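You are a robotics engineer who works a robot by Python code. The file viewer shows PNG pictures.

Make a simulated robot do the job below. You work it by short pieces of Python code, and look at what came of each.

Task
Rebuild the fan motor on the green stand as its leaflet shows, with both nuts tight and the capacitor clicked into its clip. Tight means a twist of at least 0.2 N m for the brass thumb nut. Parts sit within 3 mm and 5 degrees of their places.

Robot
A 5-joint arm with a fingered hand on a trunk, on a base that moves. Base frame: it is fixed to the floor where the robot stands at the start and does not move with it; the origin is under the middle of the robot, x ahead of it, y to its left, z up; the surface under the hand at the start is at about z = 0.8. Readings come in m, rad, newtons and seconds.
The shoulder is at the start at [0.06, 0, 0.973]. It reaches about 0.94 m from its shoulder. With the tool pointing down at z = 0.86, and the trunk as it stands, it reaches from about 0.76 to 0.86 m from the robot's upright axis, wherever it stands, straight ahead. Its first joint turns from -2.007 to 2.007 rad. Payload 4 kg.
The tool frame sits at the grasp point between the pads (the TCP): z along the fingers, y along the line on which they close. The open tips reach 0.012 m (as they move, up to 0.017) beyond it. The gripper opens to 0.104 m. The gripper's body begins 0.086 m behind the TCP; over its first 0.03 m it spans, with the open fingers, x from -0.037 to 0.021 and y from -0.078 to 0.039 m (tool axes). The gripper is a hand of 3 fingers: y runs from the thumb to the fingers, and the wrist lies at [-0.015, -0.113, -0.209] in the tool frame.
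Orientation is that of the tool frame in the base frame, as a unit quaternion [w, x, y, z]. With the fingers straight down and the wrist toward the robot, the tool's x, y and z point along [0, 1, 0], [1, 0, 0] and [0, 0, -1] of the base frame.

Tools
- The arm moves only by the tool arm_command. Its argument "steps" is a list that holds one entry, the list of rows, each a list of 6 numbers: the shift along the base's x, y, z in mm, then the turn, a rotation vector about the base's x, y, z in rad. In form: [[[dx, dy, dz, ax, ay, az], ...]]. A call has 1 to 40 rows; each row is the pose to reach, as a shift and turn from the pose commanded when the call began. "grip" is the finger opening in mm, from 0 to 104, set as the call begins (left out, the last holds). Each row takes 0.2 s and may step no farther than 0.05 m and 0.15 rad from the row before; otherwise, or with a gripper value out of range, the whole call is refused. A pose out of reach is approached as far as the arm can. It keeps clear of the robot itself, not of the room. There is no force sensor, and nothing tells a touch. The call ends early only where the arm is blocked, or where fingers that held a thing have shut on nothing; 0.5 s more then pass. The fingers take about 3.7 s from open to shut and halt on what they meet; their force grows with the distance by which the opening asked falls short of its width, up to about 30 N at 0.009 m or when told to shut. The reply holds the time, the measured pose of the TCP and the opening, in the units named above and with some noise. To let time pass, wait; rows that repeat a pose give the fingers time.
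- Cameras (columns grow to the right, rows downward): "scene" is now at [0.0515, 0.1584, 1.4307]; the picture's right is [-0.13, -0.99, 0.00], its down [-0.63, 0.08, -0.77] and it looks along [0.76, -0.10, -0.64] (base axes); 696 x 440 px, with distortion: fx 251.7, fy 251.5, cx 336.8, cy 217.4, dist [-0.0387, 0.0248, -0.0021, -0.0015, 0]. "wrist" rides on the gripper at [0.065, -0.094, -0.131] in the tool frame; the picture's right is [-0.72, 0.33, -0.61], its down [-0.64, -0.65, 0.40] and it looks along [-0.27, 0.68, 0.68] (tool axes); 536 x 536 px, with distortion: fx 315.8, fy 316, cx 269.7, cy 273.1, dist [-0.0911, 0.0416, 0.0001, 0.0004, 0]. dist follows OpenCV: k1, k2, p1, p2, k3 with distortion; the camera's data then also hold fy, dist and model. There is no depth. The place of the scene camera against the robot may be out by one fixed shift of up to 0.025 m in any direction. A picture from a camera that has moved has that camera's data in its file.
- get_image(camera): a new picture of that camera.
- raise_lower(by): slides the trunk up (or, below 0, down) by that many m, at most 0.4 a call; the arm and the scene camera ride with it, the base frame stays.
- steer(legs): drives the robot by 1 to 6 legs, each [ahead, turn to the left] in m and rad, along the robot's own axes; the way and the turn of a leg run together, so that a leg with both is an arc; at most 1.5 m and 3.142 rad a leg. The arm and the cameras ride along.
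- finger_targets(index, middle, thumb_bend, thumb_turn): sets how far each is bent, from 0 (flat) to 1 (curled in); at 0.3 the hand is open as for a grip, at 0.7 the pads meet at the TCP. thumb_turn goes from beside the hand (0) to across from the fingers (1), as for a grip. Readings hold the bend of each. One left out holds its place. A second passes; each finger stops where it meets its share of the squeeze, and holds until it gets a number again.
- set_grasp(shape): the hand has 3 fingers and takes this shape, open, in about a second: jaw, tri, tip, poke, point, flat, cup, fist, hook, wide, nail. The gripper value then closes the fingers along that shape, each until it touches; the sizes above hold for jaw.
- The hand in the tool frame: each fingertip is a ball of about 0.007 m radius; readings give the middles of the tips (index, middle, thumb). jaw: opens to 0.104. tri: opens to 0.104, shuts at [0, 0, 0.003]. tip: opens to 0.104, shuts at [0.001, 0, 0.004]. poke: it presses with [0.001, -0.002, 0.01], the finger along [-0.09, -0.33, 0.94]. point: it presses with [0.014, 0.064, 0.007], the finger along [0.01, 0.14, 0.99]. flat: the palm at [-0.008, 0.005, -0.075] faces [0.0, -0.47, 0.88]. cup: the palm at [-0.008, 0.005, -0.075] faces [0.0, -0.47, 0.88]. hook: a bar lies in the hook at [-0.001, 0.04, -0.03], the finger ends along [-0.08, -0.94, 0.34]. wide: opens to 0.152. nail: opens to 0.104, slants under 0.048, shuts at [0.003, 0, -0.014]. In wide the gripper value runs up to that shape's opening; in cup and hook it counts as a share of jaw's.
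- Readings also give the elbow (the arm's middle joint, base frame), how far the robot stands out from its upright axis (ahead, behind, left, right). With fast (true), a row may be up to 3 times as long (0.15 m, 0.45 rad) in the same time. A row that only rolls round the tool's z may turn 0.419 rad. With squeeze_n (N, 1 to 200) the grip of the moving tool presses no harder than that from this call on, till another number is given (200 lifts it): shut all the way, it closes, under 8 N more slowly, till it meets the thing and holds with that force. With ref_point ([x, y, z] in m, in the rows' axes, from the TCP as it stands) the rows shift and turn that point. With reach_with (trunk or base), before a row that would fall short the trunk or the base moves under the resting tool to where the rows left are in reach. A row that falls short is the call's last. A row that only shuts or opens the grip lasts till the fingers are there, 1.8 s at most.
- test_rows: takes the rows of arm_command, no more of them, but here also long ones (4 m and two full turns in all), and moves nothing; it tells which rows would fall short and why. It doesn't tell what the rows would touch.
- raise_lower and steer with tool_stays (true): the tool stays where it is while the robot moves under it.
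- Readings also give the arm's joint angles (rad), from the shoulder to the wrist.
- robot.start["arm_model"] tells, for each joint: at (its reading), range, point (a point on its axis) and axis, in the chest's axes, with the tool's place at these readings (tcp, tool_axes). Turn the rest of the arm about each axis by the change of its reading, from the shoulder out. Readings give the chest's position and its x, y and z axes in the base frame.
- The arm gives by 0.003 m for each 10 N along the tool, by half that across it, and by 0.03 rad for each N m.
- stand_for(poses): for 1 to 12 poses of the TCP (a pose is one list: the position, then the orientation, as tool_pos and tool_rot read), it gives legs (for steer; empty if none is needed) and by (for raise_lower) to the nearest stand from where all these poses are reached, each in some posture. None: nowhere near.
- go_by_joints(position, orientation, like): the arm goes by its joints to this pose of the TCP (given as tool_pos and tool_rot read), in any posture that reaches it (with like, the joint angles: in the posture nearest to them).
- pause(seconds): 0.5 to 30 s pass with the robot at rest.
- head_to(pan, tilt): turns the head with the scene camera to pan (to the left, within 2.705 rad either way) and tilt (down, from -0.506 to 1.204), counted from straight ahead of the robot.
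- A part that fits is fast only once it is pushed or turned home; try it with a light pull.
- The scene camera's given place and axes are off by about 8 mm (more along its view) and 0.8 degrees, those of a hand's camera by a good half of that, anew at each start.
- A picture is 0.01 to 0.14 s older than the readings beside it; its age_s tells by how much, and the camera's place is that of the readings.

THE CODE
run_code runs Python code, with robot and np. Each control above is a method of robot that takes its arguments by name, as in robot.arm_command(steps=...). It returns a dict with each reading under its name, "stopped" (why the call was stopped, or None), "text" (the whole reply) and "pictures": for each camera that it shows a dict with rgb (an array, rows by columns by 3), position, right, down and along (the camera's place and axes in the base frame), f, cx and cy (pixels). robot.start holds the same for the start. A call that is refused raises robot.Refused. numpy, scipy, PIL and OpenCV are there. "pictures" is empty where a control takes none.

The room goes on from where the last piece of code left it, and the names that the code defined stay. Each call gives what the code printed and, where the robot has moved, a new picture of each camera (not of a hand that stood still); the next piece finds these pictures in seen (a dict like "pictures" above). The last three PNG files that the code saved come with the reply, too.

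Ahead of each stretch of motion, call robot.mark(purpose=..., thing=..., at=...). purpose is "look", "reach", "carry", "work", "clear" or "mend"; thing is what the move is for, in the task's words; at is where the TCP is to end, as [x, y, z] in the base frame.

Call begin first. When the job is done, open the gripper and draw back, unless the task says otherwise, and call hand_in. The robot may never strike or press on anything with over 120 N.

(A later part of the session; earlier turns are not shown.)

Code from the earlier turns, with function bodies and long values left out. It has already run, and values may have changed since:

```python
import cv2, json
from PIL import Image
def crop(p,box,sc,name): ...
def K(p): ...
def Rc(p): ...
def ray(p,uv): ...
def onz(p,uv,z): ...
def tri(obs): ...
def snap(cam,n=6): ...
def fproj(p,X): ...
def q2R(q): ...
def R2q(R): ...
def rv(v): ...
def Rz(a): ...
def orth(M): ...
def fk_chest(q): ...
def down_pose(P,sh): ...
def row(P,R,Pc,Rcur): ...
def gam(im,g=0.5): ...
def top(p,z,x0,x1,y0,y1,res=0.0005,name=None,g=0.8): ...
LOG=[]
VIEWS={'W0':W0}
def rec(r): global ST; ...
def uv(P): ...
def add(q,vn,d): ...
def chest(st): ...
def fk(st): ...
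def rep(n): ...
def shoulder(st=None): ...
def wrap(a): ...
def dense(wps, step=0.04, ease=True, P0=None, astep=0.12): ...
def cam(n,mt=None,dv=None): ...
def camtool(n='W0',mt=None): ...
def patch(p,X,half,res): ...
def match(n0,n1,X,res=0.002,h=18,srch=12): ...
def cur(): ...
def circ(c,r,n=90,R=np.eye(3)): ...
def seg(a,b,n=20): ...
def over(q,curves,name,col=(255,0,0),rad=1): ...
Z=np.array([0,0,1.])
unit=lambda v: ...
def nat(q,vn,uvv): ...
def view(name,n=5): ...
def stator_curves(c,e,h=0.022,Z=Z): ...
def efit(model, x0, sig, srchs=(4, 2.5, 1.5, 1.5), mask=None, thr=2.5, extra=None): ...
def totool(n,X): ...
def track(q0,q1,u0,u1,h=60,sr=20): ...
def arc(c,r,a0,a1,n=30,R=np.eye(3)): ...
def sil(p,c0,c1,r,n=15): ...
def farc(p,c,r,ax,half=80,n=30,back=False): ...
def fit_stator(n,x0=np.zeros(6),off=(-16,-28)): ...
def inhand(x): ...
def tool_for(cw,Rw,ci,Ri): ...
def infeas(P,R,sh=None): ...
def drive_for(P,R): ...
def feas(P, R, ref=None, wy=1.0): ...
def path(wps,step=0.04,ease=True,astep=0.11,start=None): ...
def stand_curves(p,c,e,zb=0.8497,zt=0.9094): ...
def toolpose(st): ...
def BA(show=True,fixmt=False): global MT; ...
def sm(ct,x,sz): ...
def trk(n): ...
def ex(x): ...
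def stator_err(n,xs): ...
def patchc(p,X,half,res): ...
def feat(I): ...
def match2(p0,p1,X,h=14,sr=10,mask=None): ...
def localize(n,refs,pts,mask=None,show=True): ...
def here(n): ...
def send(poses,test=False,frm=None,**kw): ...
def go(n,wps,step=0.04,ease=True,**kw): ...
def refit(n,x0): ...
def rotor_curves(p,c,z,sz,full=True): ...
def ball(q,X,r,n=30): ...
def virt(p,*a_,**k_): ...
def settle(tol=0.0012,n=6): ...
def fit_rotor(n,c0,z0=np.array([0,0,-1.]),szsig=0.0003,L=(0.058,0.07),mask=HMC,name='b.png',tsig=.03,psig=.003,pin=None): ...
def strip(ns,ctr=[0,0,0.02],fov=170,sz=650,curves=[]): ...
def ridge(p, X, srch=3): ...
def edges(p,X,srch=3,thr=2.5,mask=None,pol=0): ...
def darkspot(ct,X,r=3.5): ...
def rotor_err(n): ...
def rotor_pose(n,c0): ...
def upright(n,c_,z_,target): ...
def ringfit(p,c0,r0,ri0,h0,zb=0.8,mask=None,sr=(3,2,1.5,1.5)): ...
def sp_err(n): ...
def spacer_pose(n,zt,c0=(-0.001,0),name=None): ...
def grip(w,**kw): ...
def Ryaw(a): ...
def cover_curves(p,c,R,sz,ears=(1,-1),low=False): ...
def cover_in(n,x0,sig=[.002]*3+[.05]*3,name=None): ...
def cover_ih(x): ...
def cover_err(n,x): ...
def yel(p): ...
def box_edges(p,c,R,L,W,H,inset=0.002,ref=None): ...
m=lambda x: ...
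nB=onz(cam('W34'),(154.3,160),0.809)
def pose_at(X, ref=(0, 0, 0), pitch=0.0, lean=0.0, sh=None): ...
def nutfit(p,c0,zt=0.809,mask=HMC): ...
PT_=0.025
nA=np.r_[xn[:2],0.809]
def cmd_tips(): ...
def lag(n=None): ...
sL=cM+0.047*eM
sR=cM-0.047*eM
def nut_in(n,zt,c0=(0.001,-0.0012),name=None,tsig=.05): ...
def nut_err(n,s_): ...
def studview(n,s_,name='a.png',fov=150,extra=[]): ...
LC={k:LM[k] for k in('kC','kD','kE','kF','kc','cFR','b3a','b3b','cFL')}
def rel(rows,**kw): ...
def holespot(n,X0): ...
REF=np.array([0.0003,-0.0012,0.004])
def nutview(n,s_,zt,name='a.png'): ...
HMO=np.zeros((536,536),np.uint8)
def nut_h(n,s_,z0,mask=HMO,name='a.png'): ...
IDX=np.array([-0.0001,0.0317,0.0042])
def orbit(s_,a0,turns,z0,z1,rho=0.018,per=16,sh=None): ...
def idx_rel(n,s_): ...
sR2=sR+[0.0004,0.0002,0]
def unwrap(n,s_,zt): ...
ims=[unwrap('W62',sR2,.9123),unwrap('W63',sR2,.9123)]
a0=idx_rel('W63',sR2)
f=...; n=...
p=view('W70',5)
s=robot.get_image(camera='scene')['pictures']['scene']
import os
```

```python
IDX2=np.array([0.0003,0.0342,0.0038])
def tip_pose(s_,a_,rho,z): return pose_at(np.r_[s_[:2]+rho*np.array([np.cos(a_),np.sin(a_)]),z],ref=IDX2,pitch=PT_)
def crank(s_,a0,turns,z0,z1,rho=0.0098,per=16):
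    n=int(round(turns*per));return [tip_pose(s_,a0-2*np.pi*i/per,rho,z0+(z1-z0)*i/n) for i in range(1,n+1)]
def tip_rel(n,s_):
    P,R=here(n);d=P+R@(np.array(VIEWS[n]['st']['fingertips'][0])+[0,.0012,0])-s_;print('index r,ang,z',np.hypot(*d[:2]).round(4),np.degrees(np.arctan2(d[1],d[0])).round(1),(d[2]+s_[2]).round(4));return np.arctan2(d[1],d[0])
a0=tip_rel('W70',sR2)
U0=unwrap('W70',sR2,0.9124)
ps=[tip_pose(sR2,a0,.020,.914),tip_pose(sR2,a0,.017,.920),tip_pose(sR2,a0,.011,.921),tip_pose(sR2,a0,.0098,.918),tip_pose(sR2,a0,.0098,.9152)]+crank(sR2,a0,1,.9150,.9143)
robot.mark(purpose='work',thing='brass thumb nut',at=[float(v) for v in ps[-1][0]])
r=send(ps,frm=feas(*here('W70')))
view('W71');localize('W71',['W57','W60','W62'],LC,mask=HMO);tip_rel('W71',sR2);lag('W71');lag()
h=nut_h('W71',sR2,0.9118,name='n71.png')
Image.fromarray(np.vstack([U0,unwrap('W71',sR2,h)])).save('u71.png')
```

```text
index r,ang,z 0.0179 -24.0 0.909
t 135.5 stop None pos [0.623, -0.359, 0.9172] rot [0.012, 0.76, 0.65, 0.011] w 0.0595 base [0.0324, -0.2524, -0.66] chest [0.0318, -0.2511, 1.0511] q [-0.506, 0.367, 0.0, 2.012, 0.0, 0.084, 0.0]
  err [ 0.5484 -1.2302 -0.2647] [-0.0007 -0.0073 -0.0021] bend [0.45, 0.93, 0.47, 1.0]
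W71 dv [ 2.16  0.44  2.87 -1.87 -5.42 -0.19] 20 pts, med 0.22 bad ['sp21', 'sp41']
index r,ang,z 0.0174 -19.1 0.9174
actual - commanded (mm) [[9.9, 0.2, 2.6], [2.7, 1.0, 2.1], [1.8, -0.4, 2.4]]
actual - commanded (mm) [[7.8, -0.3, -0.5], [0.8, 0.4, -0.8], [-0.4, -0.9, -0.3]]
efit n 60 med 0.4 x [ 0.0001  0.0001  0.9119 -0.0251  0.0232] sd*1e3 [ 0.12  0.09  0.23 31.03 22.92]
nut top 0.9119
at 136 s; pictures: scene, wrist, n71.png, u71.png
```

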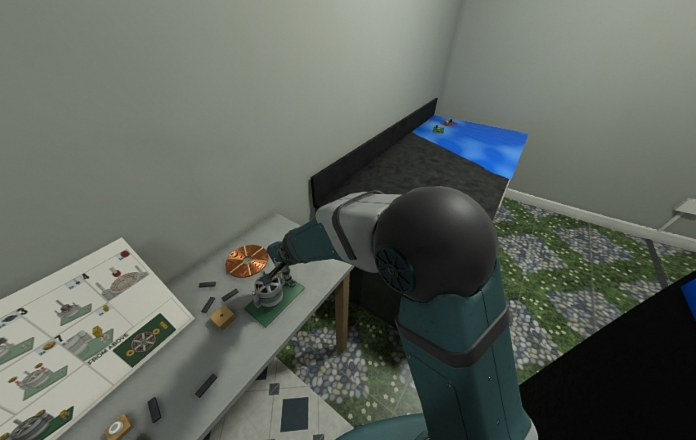

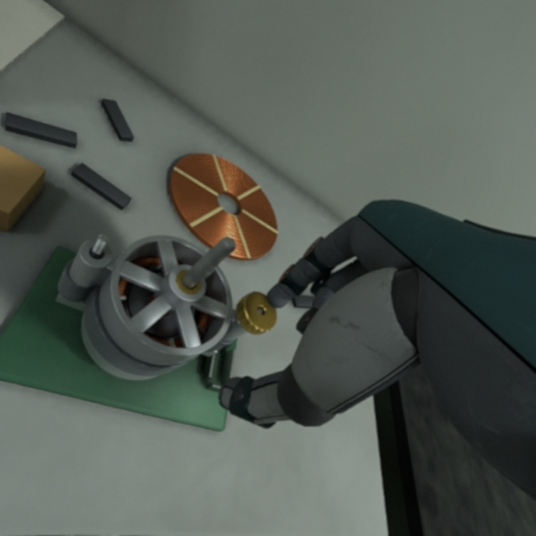

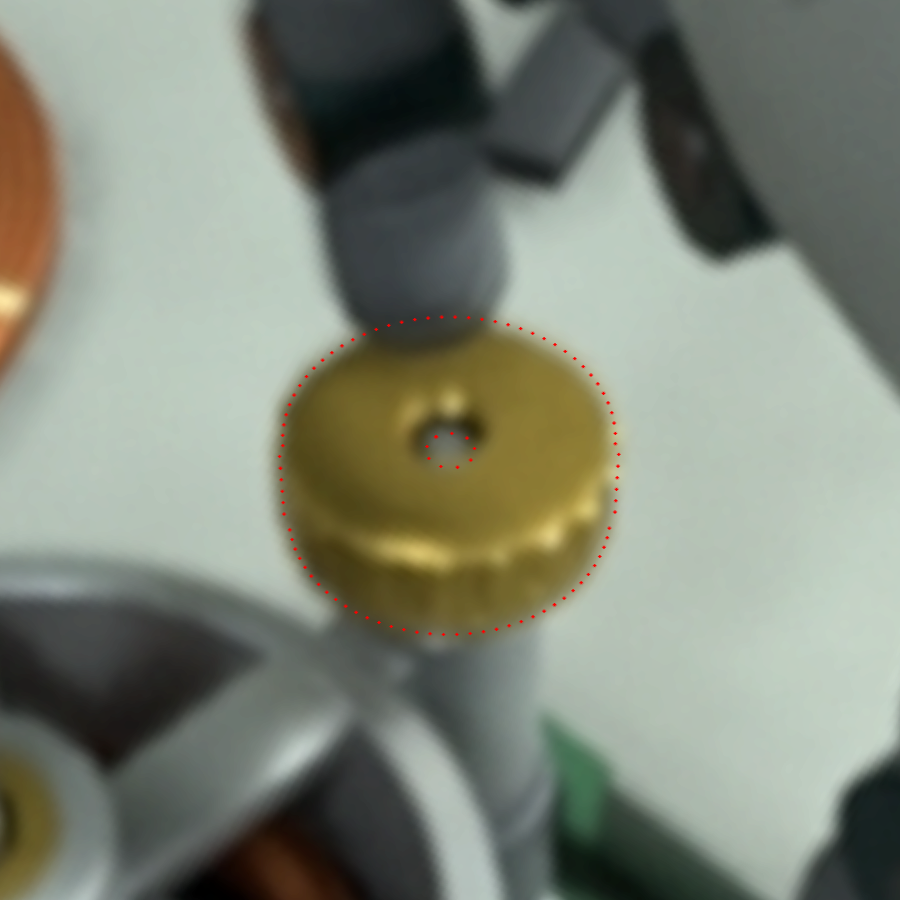

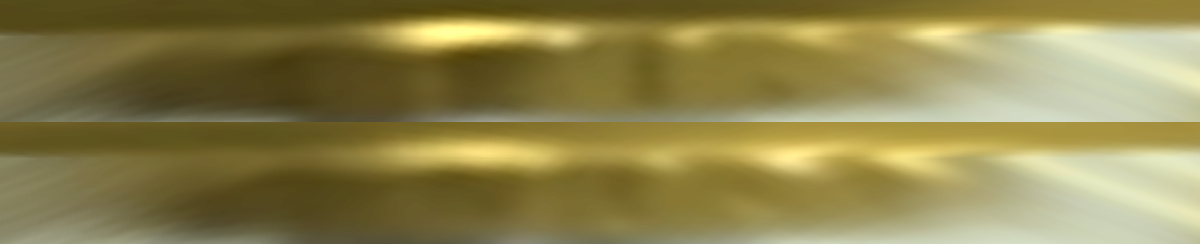

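```python
def ball(p,c,r_=.007):
    d=unit(c-p['position']);a=unit(np.cross(d,Z));b=np.cross(d,a);t=np.linspace(0,2*np.pi,40)[:,None];return c+r_*(a*np.cos(t)+b*np.sin(t))
def tipsview(ns,s_,name,fov=190,sz=750):
    ims=[]
    for n in ns:
        p=cam(n);T=p['P']+np.array(VIEWS[n]['st']['fingertips'])@p['R'].T
        a=virt(p,fproj(p,(T[0]+T[2])/2)[0],fov,sz,gain=2.0);ims.append(over(a,[ball(p,t) for t in T]+[T],None))
    Image.fromarray(np.hstack(ims)).save(name)
tipsview(['W70','W71'],sR2,'t71.png')
print(ST['fingertips'])
tipsview(['W60','W62'],sR2,'t60.png',fov=150)
```

```text
[[0.0002, 0.0378, 0.0039], [-0.0075, -0.0041, -0.047], [-0.001, -0.0332, 0.0024]]
at 136 s; pictures: t71.png, t60.png
```

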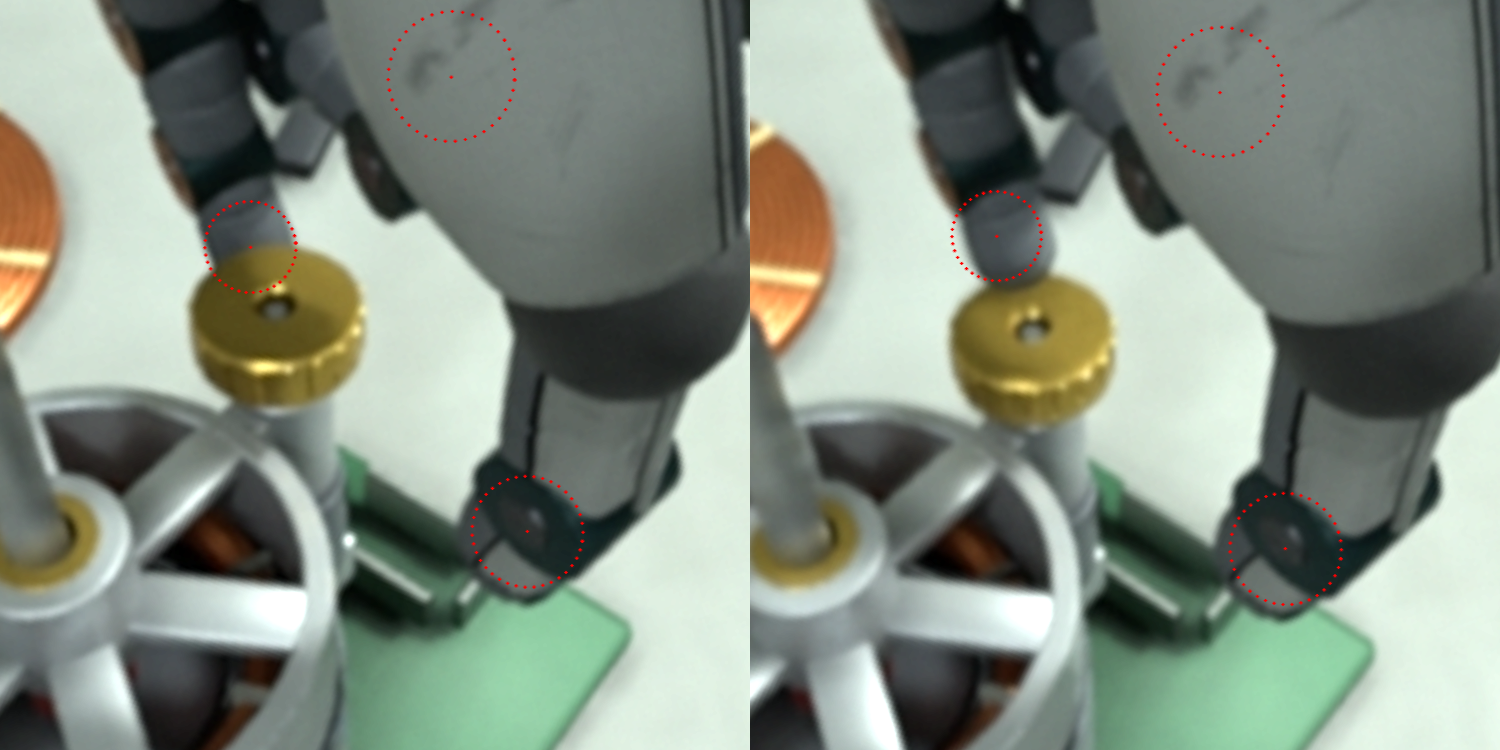

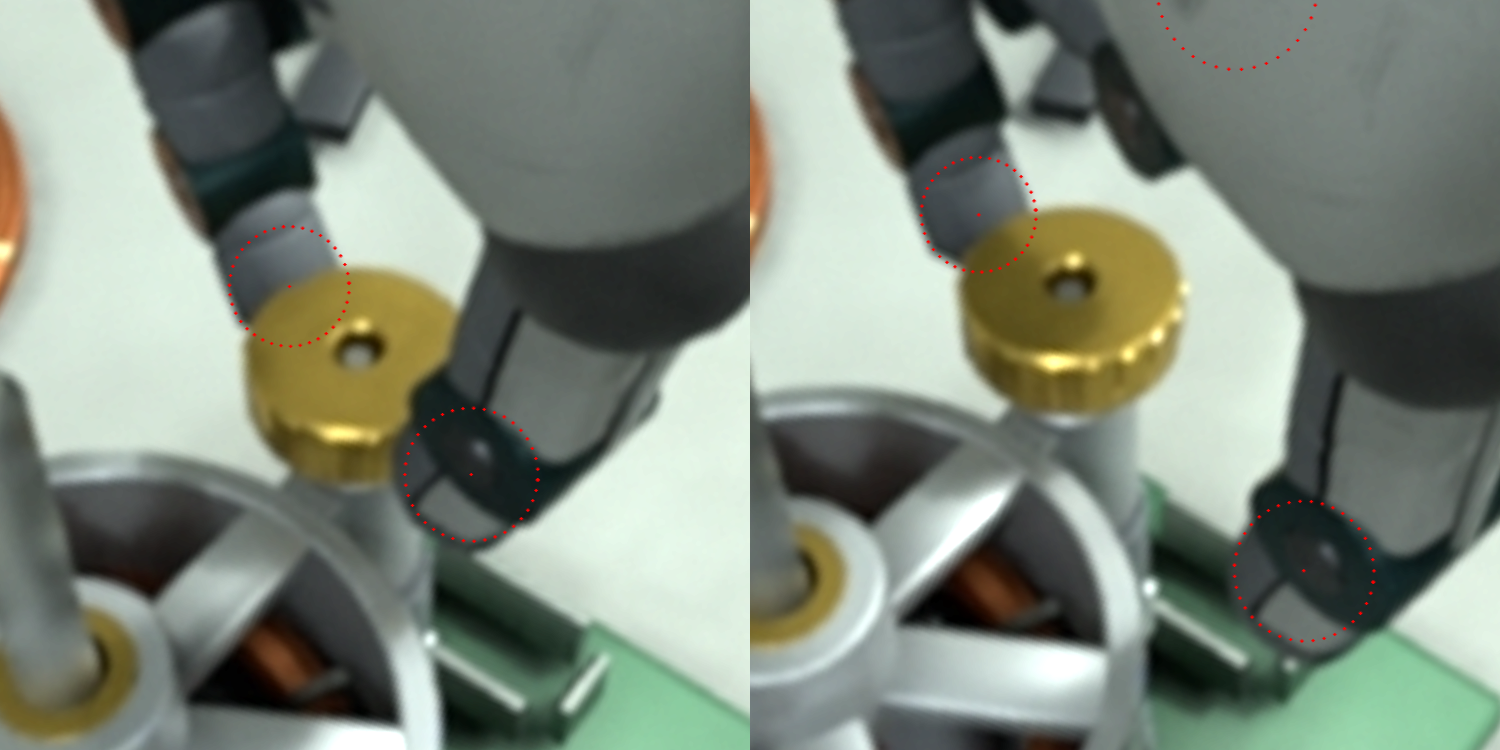

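```python
def nut_z(n,s_,z0,mask=HMO,name=None):
    p=cam(n);py=yel(p)
    def m(x):
        c=np.r_[s_[:2]+x[:2],x[2]]
        return [(py,farc(p,c,.0123,Z,95,40,True)),(py,farc(p,c-.0083*Z,.0123,Z,80,36))]+[(py,k) for k in sil(p,c-.001*Z,c-.0075*Z,.0126,6)]
    x=efit(m,[0,0,z0],[.00003,.00003,.005],srchs=(6,4,2.5,2),mask=mask,thr=8)
    a=virt(p,fproj(p,s_)[0],110,500,gain=1.7);im=over(a,[k for _,k in m(x)]+[circ(s_,.0018,10)],name);return x[2],im
last=ps[-1];IDX2=np.array([0.0003,0.0315,0.0038]);ims=[];Us=[]
for n,z in (('W62',.9124),('W70',.9124),('W71',.9119)):
    h,im=nut_z(n,sR2,z);print(n,h)
ims=[im];Us=[unwrap('W71',sR2,h)]
for i in range(4):
    ps=crank(sR2,a0-i*np.pi/2,.25,.9145-.0002*i,.9145-.0002*(i+1),rho=.0095)
    r=send(ps,frm=last,**(dict(grip=50,squeeze_n=200) if i==0 else {}));last=ps[-1]
    n=f'W72_{i}';view(n);localize(n,['W57','W60','W62'],LC,mask=HMO);tip_rel(n,sR2);print(ST['fingertips'])
    h,im=nut_z(n,sR2,h);print(n,h);ims.append(im);Us.append(unwrap(n,sR2,h))
Image.fromarray(np.vstack([np.hstack(ims[1:3]),np.hstack(ims[3:5])])).save('n72.png');Image.fromarray(np.vstack(Us)).save('u72.png')
```

```text
efit n 57 med 0.53 x [0.0002 0.     0.9128] sd*1e3 [0.17 0.05 0.2 ]
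W62 0.9127692876950114
efit n 56 med 0.37 x [0.     0.     0.9129] sd*1e3 [0.06 0.05 0.15]
W70 0.9128964503015518
efit n 60 med 0.5 x [0.     0.     0.9122] sd*1e3 [0.03 0.03 0.16]
W71 0.9122132492793367
t 137.7 stop None pos [0.612, -0.367, 0.9208] rot [0.016, 0.764, 0.644, 0.012] w 0.0434 base [0.0322, -0.2523, -0.66] chest [0.0316, -0.2512, 1.0498] q [-0.487, 0.34, 0.0, 2.049, 0.0, 0.066, -0.003]
  err [-0.0654 -4.893   2.3465] [-0.0043 -0.0153 -0.0057] bend [0.56, 0.93, 0.52, 1.0]
W72_0 dv [-1.82  1.36 -0.06  0.75  4.15  1.7 ] 17 pts, med 0.27 bad ['kc', 'sp01', 'sp11', 'sp20', 'sp31', 'sp51']
index r,ang,z 0.0162 -136.2 0.916
[[0.0004, 0.0242, 0.0045], [-0.0075, -0.0041, -0.047], [0.0005, -0.0323, 0.003]]
efit n 56 med 0.75 x [-0.     -0.0002  0.9114] sd*1e3 [0.03 0.13 0.22]
W72_0 0.9114358134867772
t 141.2 stop None pos [0.6078, -0.3637, 0.9198] rot [0.015, 0.763, 0.646, 0.013] w 0.0534 base [0.0323, -0.2524, -0.66] chest [0.0314, -0.2525, 1.0507] q [-0.494, 0.328, 0.0, 2.068, 0.0, 0.059, -0.003]
  err [  0.2644 -13.5781   2.1604] [-0.0021 -0.0151 -0.0208] bend [0.48, 0.93, 0.5, 1.0]
W72_1 dv [ 0.36 -0.02  0.54 -0.17  1.23  0.23] 17 pts, med 0.22 bad []
index r,ang,z 0.0141 -107.3 0.9181
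[[-0.0021, 0.0347, 0.0031], [-0.0075, -0.0041, -0.047], [-0.0002, -0.0324, 0.0028]]
efit n 59 med 0.42 x [-0.     -0.      0.9119] sd*1e3 [0.03 0.03 0.14]
W72_1 0.9118964481427944
t 142.6 stop None pos [0.6247, -0.3547, 0.9225] rot [0.017, 0.757, 0.653, 0.013] w 0.0518 base [0.0322, -0.2523, -0.656] chest [0.0306, -0.2514, 1.0509] q [-0.51, 0.354, 0.0, 2.019, 0.0, 0.075, -0.002]
  err [ 3.9432 -8.7489  5.3124] [-0.0047 -0.0204 -0.0156] bend [0.5, 0.93, 0.52, 1.0]
Traceback (most recent call last):
  File "code92", line 15, in <module>
    n=f'W72_{i}';view(n);localize(n,['W57','W60','W62'],LC,mask=HMO);tip_rel(n,sR2);print(ST['fingertips'])
                         ~~~~~~~~^^^^^^^^^^^^^^^^^^^^^^^^^^^^^^^^^^^
  File "code32", line 29, in localize
    so=least_squares(lambda d:np.r_[((fproj(cam(n,None,d),X)-Uu)/0.2).ravel(),d[:3]/0.001,d[3:]/0.0015],np.zeros(6),loss='cauchy',f_scale=2,x_scale=.001);DV[n]=so.x
  File "code32", line 29, in <lambda>
    so=least_squares(lambda d:np.r_[((fproj(cam(n,None,d),X)-Uu)/0.2).ravel(),d[:3]/0.001,d[3:]/0.0015],np.zeros(6),loss='cauchy',f_scale=2,x_scale=.001);DV[n]=so.x
                                      ~~~~~^^^^^^^^^^^^^^^^^
  File "code3", line 15, in fproj
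    Y=(np.atleast_2d(X)-np.array(p['position']))@Rc(p)
       ~~~~~~~~~~~~~~~~^~~~~~~~~~~~~~~~~~~~~~~~
ValueError: operands could not be broadcast together with shapes (1,0) (3,)
at 145 s; pictures: scene, wrist
```

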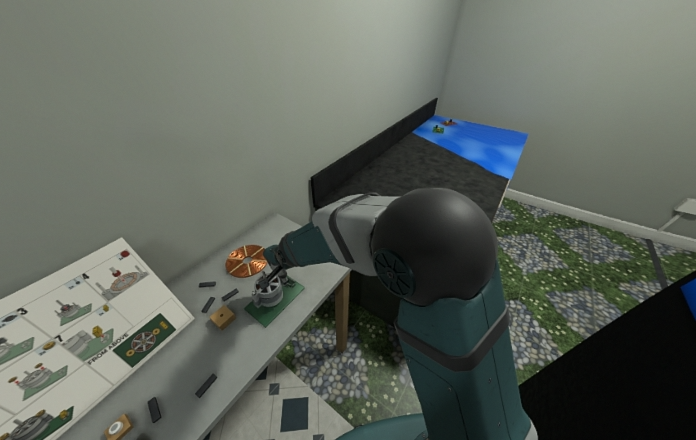

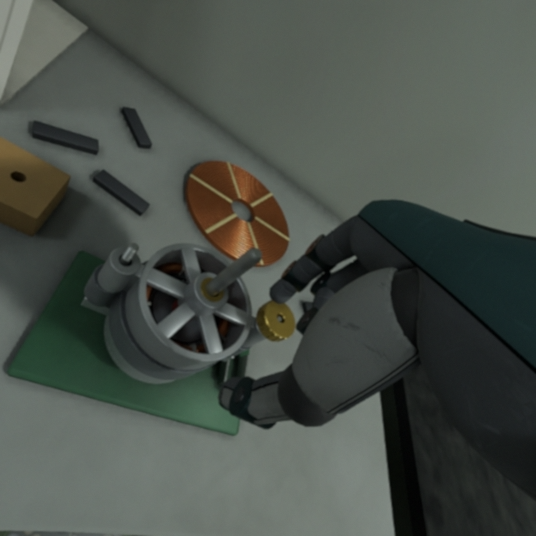

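```python
lag()
for s in LOG[-5:]:print(s['t'],s['tool_pos'],s['robot x, y, heading'],s['chest axes'][0],s['joint angles'],fk(s)[0])
tipsview(['W72_0','W72_1'],sR2,'t72.png');Image.fromarray(np.vstack(Us)).save('u72.png')
tipsview(['W71','W72_2'],sR2,'t73.png')
print(r['text'])
r2=robot.get_image(camera='wrist');print(r2['text'])
```

```text
actual - commanded (mm) [[4.5, -2.8, 5.3], [3.5, -6.8, 4.6], [4.4, -7.7, 4.3]]
130.8 [0.6301, -0.3624, 0.9117] [0.0323, -0.2523, -0.66] [0.7896, -0.6137, -0.0002] [-0.501, 0.398, 0.0, 1.981, 0.0, 0.091, -0.002] [ 0.6296 -0.3619  0.9121]
135.5 [0.623, -0.359, 0.9172] [0.0324, -0.2524, -0.66] [0.7891, -0.6143, -0.0006] [-0.506, 0.367, 0.0, 2.012, 0.0, 0.084, 0.0] [ 0.6236 -0.3581  0.9182]
137.7 [0.612, -0.367, 0.9208] [0.0322, -0.2523, -0.66] [0.7892, -0.6142, 0.0] [-0.487, 0.34, 0.0, 2.049, 0.0, 0.066, -0.003] [ 0.6133 -0.3669  0.9198]
141.2 [0.6078, -0.3637, 0.9198] [0.0323, -0.2524, -0.66] [0.7887, -0.6148, -0.0013] [-0.494, 0.328, 0.0, 2.068, 0.0, 0.059, -0.003] [ 0.6082 -0.3638  0.9201]
142.6 [0.6247, -0.3547, 0.9225] [0.0322, -0.2523, -0.656] [0.7912, -0.6116, -0.0005] [-0.51, 0.354, 0.0, 2.019, 0.0, 0.075, -0.002] [ 0.6235 -0.3544  0.9234]
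t: 142.6
tool_pos: [0.6247, -0.3547, 0.9225]
tool_rot: [0.017, 0.757, 0.653, 0.013]
width: 0.0518
shape: tip
bend: [0.5, 0.93, 0.52, 1.0]
fingertips: [[0.0055, 0.0334, 0.004], [-0.0075, -0.0041, -0.047], [-0.0006, -0.032, 0.0029]]
joint angles: [-0.51, 0.354, 0.0, 2.019, 0.0, 0.075, -0.002]
elbow: [0.2308, -0.3103, 1.3536]
joints allow a turn about the tool's z of: [0.0, 0.0]
trunk travel left (down, up): [-0.564, 0.426]
robot x, y, heading: [0.0322, -0.2523, -0.656]
stands out: [0.578, 0.286, 0.326, 0.326]
chest position: [0.0306, -0.2514, 1.0509]
chest axes: [[0.7912, -0.6116, -0.0005], [0.6116, 0.7912, -0.0007], [0.0008, 0.0003, 1.0]]
head pan, tilt: [-0.129, 0.693]
taken
at 145 s; pictures: scene, wrist, t72.png, u72.png, t73.png
```

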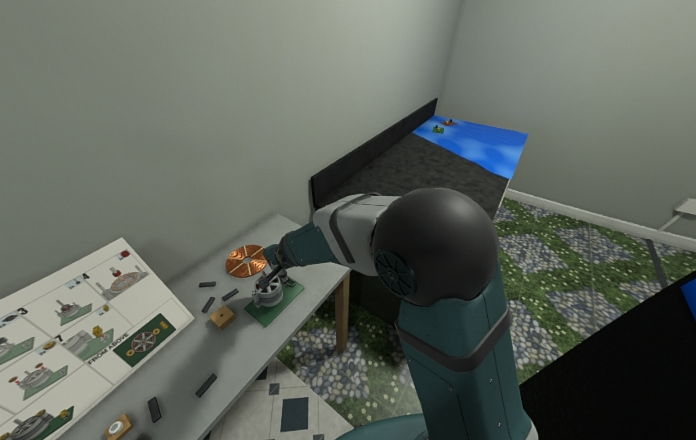

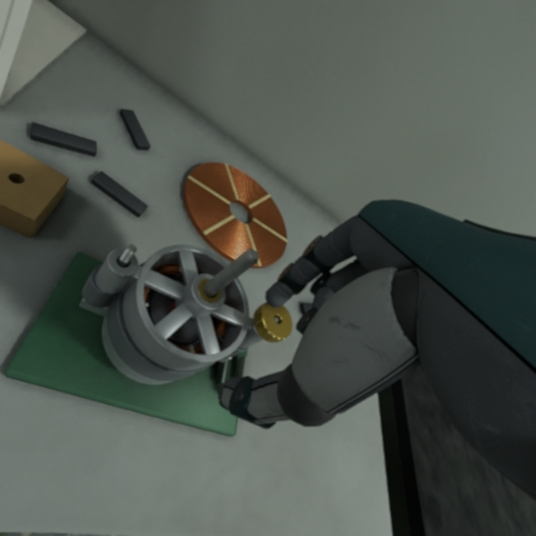

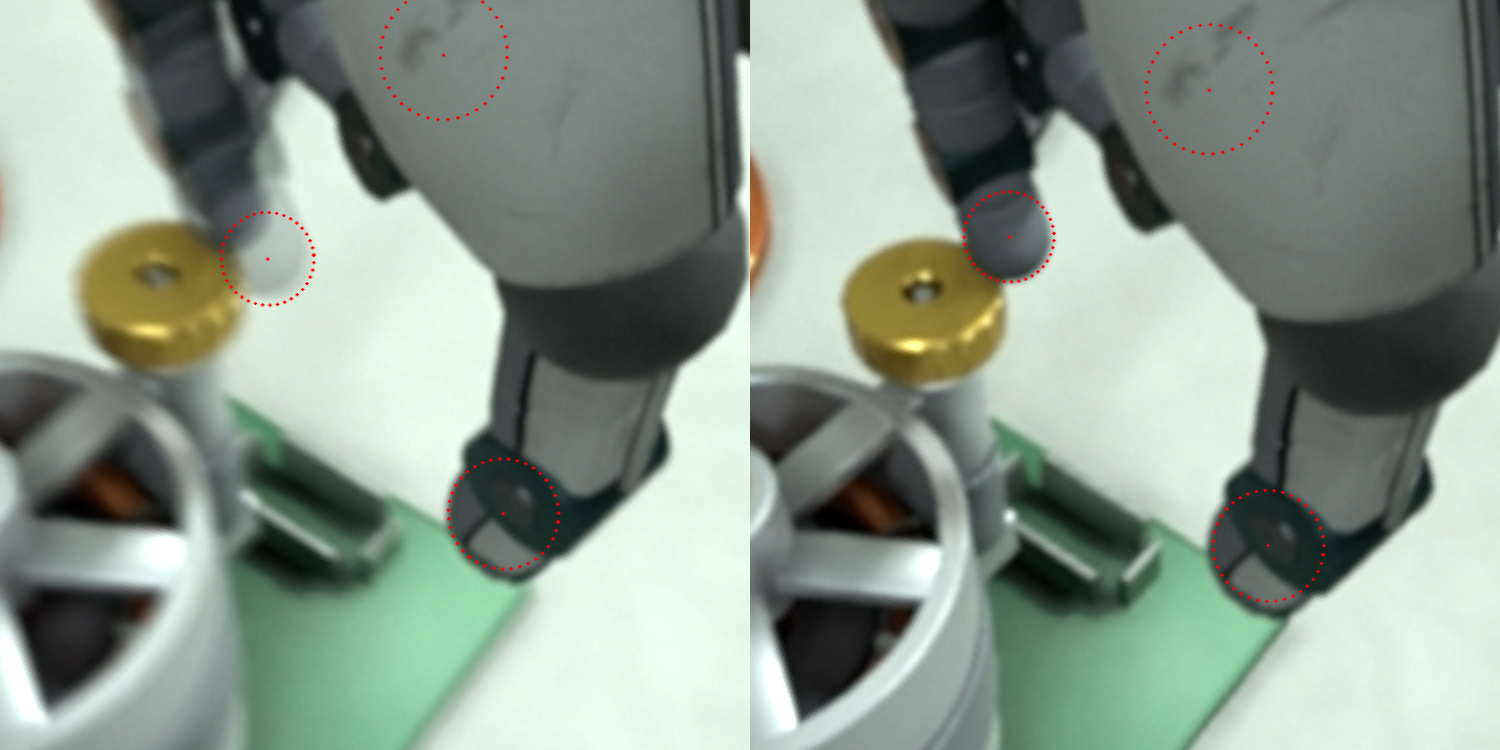

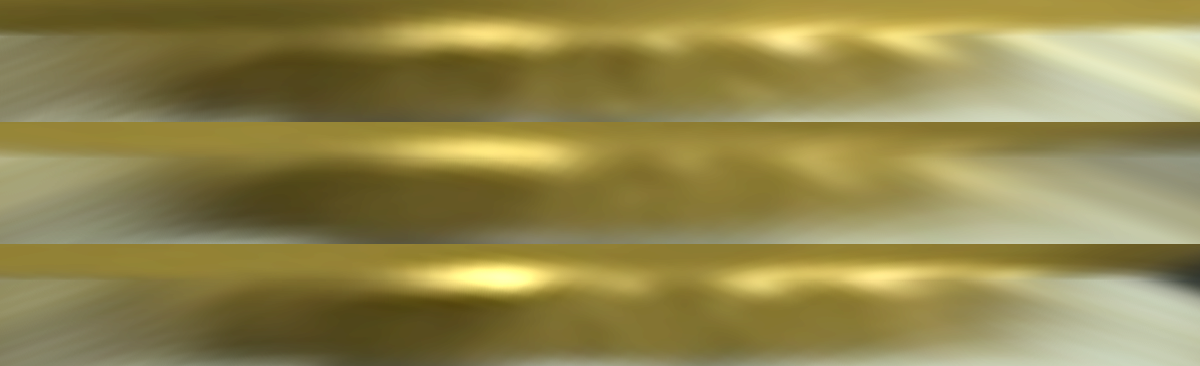

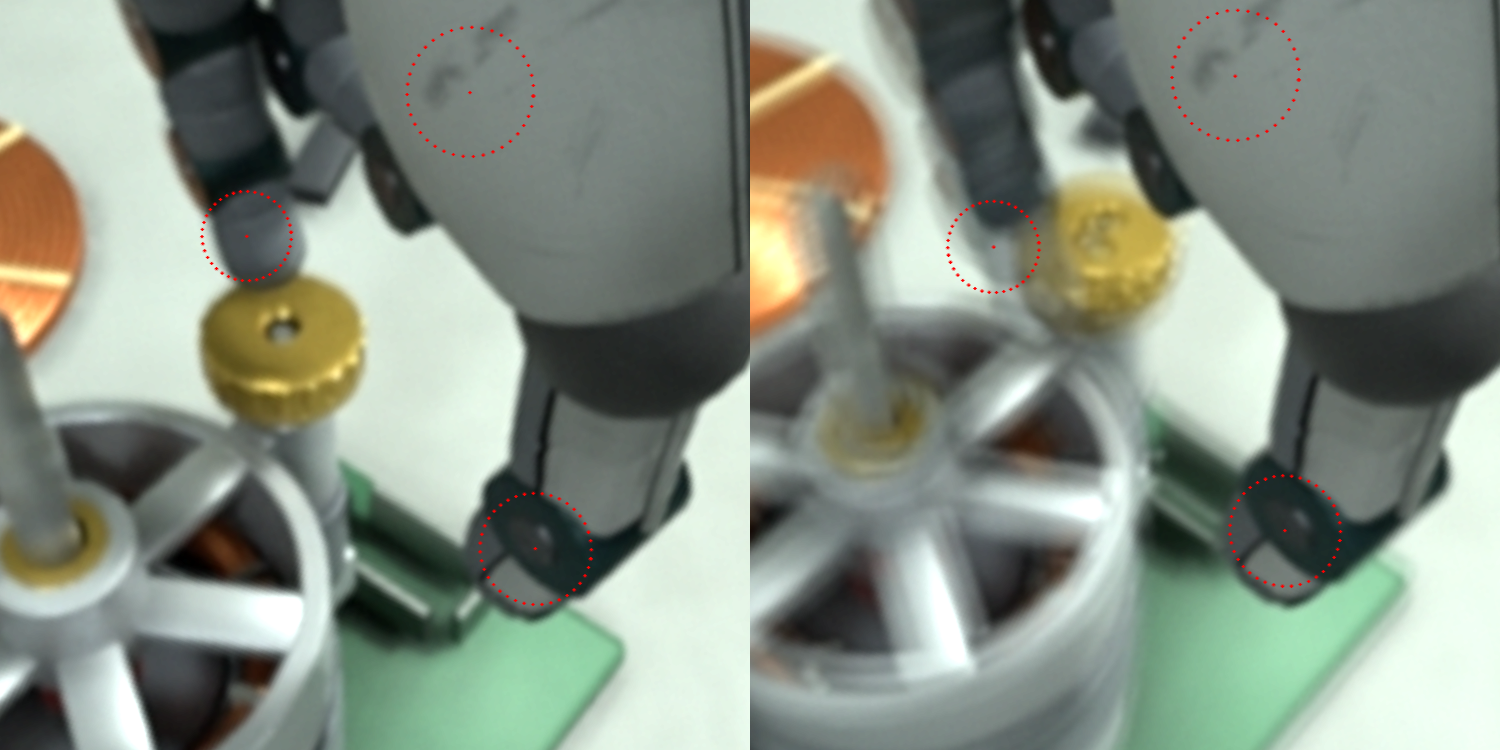

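```python
tg=pose_at(np.r_[sR2[:2],0.926],ref=REF,pitch=PT_)
robot.mark(purpose='reach',thing='brass thumb nut',at=[float(v) for v in tg[0]])
up=(last[0]+[0.002,-0.003,0.011],last[1])
r=send([up,((up[0]+tg[0])/2+[0,0,.001],tg[1]),tg],frm=last)
view('W73');localize('W73',['W57','W60','W62'],LC,mask=HMO);lag();lag('W73')
h,im=nut_z('W73',sR2,.912,name='n73.png');print(h,ST['fingertips'])
nutview('W73',sR2,h,'m73.png');
```

```text
t 146.7 stop None pos [0.6492, -0.3591, 0.9304] rot [0.011, 0.758, 0.652, 0.008] w 0.0477 base [0.0322, -0.2523, -0.66] chest [0.0324, -0.2508, 1.0498] q [-0.51, 0.408, 0.0, 1.904, 0.0, 0.155, -0.002]
  err [ 1.089  -0.3756 -1.0325] [-0.002  -0.003  -0.0004] bend [0.5, 0.93, 0.52, 1.0]
W73 dv [ 0.08  0.3  -0.11 -0.7   1.44  0.85] 20 pts, med 0.17 bad []
actual - commanded (mm) [[1.5, 0.3, -2.1], [1.6, 1.3, -1.5], [1.4, 0.2, -1.4]]
actual - commanded (mm) [[1.5, 0.6, -2.3], [1.7, 1.6, -1.6], [1.5, 0.5, -1.5]]
efit n 65 med 0.3 x [0.     0.     0.9113] sd*1e3 [0.04 0.04 0.12]
0.9112536007119205 [[-0.0002, 0.0319, 0.0044], [-0.0075, -0.0041, -0.047], [-0.0006, -0.032, 0.0029]]
at 147 s; pictures: scene, wrist, n73.png, m73.png
```

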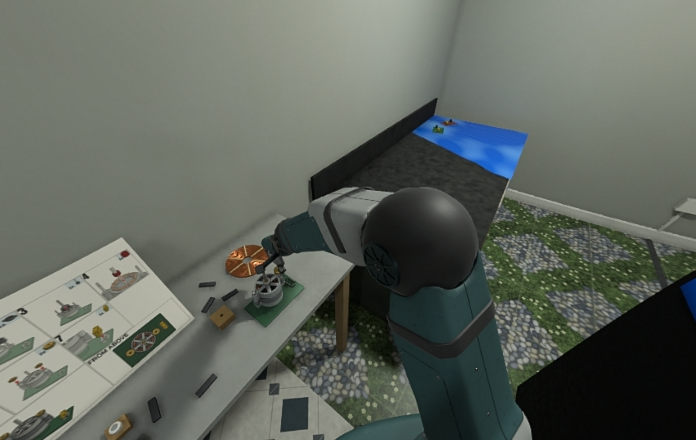

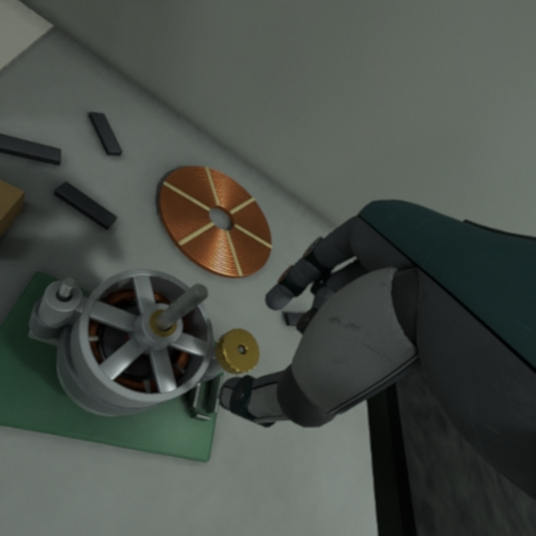

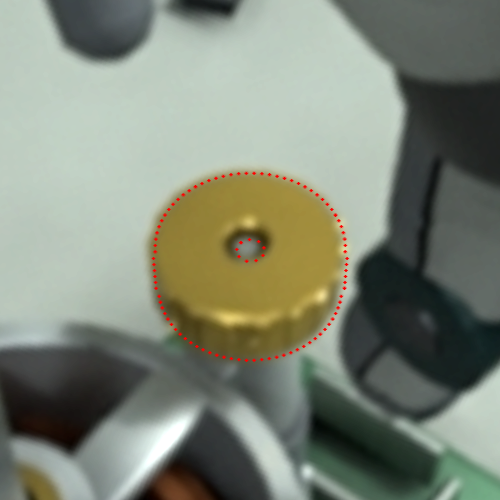

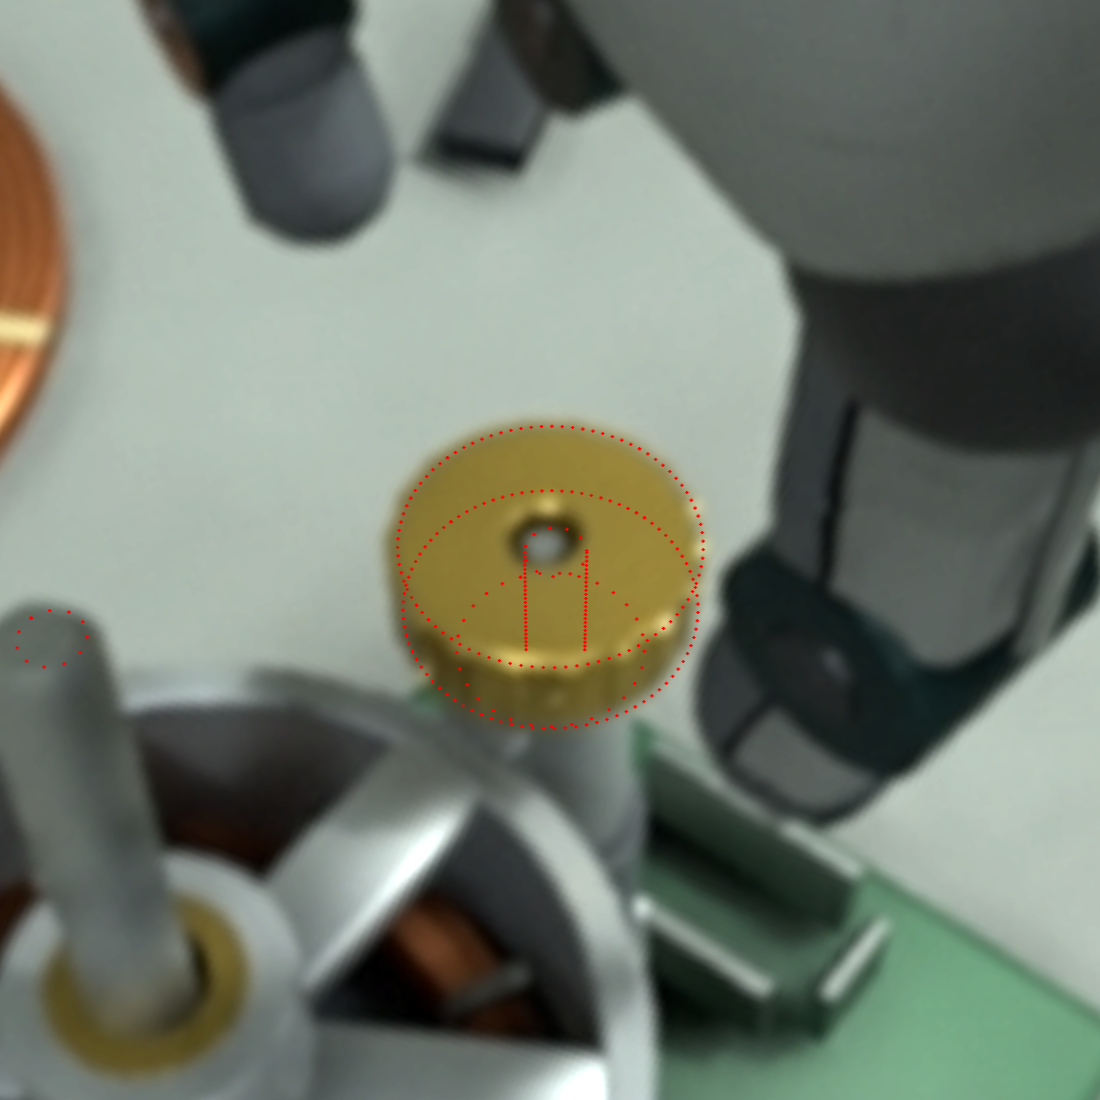

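```python
IDX2=np.array([-0.0001,0.0319,0.0042]);RF=['W57','W60','W62','W73']
def tip_now(s_):
    P,R=cur();t=np.array(ST['fingertips'][0]);d=P+[.0008,.0008,0]+R@t-s_
    print('   tip r %.1f ang %.0f z %.4f  defl'%(np.hypot(*d[:2])*1000,np.degrees(np.arctan2(d[1],d[0])),d[2]+s_[2]),np.round((t-IDX2)*1000,1));return np.arctan2(d[1],d[0])
a0=np.radians(-10);hs=[h]
ps=[tip_pose(sR2,a0,.029,.921),tip_pose(sR2,a0,.025,.911),tip_pose(sR2,a0,.021,.9068),tip_pose(sR2,a0,.0155,.9066)]+crank(sR2,a0,.5,.9066,.9062,rho=.015)
robot.mark(purpose='work',thing='brass thumb nut',at=[float(v) for v in ps[-1][0]])
r=send(ps,frm=tg);last=ps[-1];a0-=np.pi;lg=wrap(tip_now(sR2)-a0);print('lag deg',np.degrees(lg))
if abs(lg)<0.7:
    ps=crank(sR2,a0,.5,.9062,.9058,rho=.015);r=send(ps,frm=last);last=ps[-1];a0-=np.pi;lg=wrap(tip_now(sR2)-a0);print('lag deg',np.degrees(lg))
view('W74');localize('W74',RF,LC,mask=HMO)
h,im=nut_z('W74',sR2,.9105,name='n74.png');print(h,ST['fingertips'])
```

```text
t 149.6 stop None pos [0.5985, -0.3535, 0.9127] rot [0.011, 0.759, 0.651, 0.01] w 0.0444 base [0.0322, -0.2522, -0.658] chest [0.0309, -0.2522, 1.0512] q [-0.508, 0.325, 0.0, 2.1, 0.0, 0.04, -0.002]
  err [-2.5018 -2.8169  2.4195] [-0.0013 -0.0057 -0.0025] bend [0.55, 0.93, 0.51, 1.0]
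   tip r 20.9 ang 173 z 0.9087  defl [ 1.2 -4.5  0. ]
lag deg 3.4794469240793595
t 151.9 stop None pos [0.6313, -0.3572, 0.9092] rot [0.011, 0.756, 0.655, 0.009] w 0.0513 base [0.0322, -0.2523, -0.66] chest [0.0301, -0.2517, 1.0496] q [-0.511, 0.401, 0.0, 1.984, 0.0, 0.08, -0.005]
  err [ 0.1592 -0.9542 -0.5309] [-0.0032 -0.0046  0.0027] bend [0.49, 0.93, 0.5, 1.0]
   tip r 16.6 ang -11 z 0.9054  defl [-0.5  0.6  0. ]
lag deg -1.3396607979399984
W74 dv [ 1.2   2.3   0.73 -0.59  3.07  0.11] 21 pts, med 0.11 bad []
efit n 51 med 0.63 x [0.0002 0.0001 0.9115] sd*1e3 [0.22 0.1  0.27]
0.9114689375644791 [[-0.0006, 0.0325, 0.0042], [-0.0075, -0.0041, -0.047], [0.0001, -0.0322, 0.0032]]
at 152 s; pictures: scene, wrist, n74.png
```

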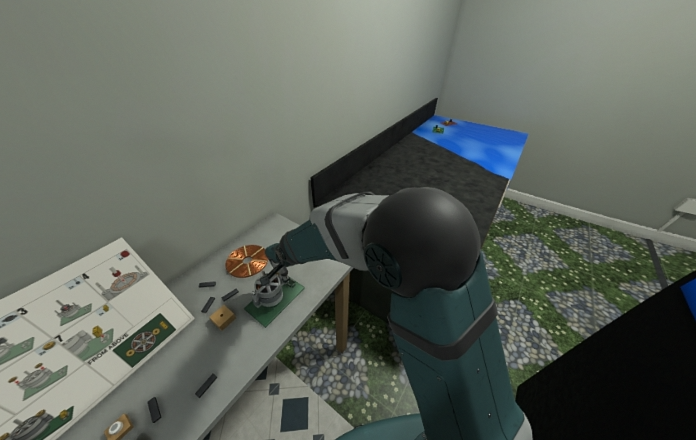

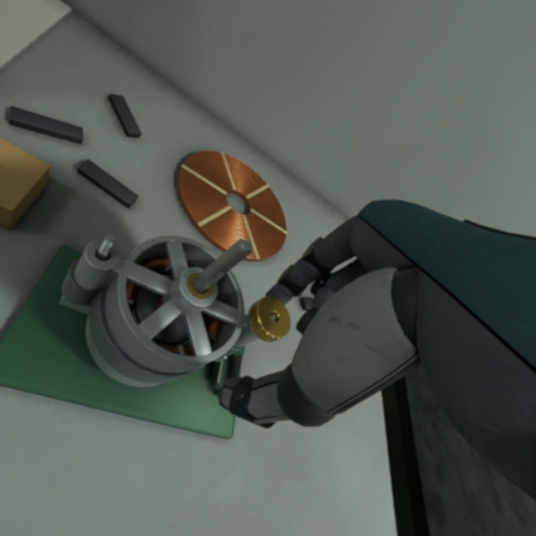

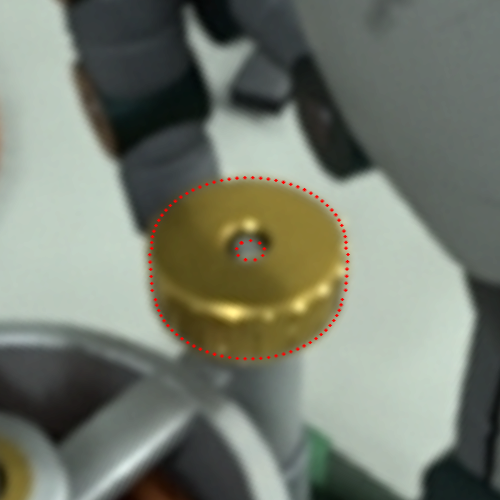

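```python
def seenin(X,mind=0.45):
    o=[]
    for n in VIEWS:
        try:p=cam(n)
        except Exception: continue
        d=X-p['position'];u=fproj(p,X)[0]
        if d@p['along']>0.05 and 15<u.min() and u.max()<520 and np.linalg.norm(d)<mind and not HMO[int(u[1]),int(u[0])]: o.append((n,round(float(np.linalg.norm(d)),3),round(float(np.degrees(np.arcsin(-unit(d)[2]))))))
    return o
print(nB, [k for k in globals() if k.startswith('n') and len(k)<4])
XB=np.r_[nB[:2],.807];XA=np.r_[nA[:2],.807]
LB=seenin(XB);LA=seenin(XA);print(LB,LA)
ims=[]
for X,L in((XB,LB),(XA,LA)):
    for n,d,e in sorted(L,key=lambda t:t[2]*t[1])[:4]:
        p=cam(n);a=virt(p,fproj(p,X)[0],0.055/d*316,380,gain=1.7);im=np.array(over(a,[],None)).copy();cv2.putText(im,f'{n} {d} {e}',(5,20),0,.6,(255,0,0),2);ims.append(im)
while len(ims)<8:ims.append(ims[0]*0)
Image.fromarray(np.vstack([np.hstack(ims[:4]),np.hstack(ims[4:8])])).save('nb.png')
L=seenin(sL-[0,0,.008]);print(L)
ims=[]
for n in ['W74','W70','W72_1']:
    p=cam(n);a=virt(p,fproj(p,sL-[0,0,.008])[0],60,520,gain=2);ims.append(over(a,[circ(np.r_[sL[:2],.8966],.008,30),np.array([np.r_[sL[:2],z] for z in (.9102,.9042,.9026,.8992,.8966)])],None))
Image.fromarray(np.hstack(ims)).save('sl.png')
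```

```text
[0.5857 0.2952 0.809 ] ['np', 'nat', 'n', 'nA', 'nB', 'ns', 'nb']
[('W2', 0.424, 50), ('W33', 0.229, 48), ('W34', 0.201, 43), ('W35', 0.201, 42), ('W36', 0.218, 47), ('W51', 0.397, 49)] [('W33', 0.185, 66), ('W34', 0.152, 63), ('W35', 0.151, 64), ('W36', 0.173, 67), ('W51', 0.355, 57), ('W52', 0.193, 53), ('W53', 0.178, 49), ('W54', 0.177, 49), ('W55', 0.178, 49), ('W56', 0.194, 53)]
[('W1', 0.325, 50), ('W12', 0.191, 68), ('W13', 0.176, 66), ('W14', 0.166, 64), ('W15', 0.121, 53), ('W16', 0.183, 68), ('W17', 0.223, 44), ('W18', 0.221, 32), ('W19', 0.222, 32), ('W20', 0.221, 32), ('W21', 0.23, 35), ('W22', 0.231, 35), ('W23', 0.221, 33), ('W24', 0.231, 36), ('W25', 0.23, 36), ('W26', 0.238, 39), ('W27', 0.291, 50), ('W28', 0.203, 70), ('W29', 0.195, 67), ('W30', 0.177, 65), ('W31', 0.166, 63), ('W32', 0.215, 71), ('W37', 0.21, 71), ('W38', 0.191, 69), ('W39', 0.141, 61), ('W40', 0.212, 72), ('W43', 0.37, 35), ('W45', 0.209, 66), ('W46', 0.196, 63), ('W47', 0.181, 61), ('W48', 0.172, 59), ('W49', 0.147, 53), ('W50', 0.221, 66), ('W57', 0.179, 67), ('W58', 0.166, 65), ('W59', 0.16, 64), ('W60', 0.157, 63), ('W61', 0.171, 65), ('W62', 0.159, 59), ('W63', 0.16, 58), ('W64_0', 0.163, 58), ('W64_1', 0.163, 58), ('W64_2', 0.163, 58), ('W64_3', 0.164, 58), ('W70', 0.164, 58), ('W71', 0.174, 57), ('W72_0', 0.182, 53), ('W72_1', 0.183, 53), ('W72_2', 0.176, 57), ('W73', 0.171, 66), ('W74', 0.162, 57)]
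at 152 s; pictures: nb.png, sl.png
```

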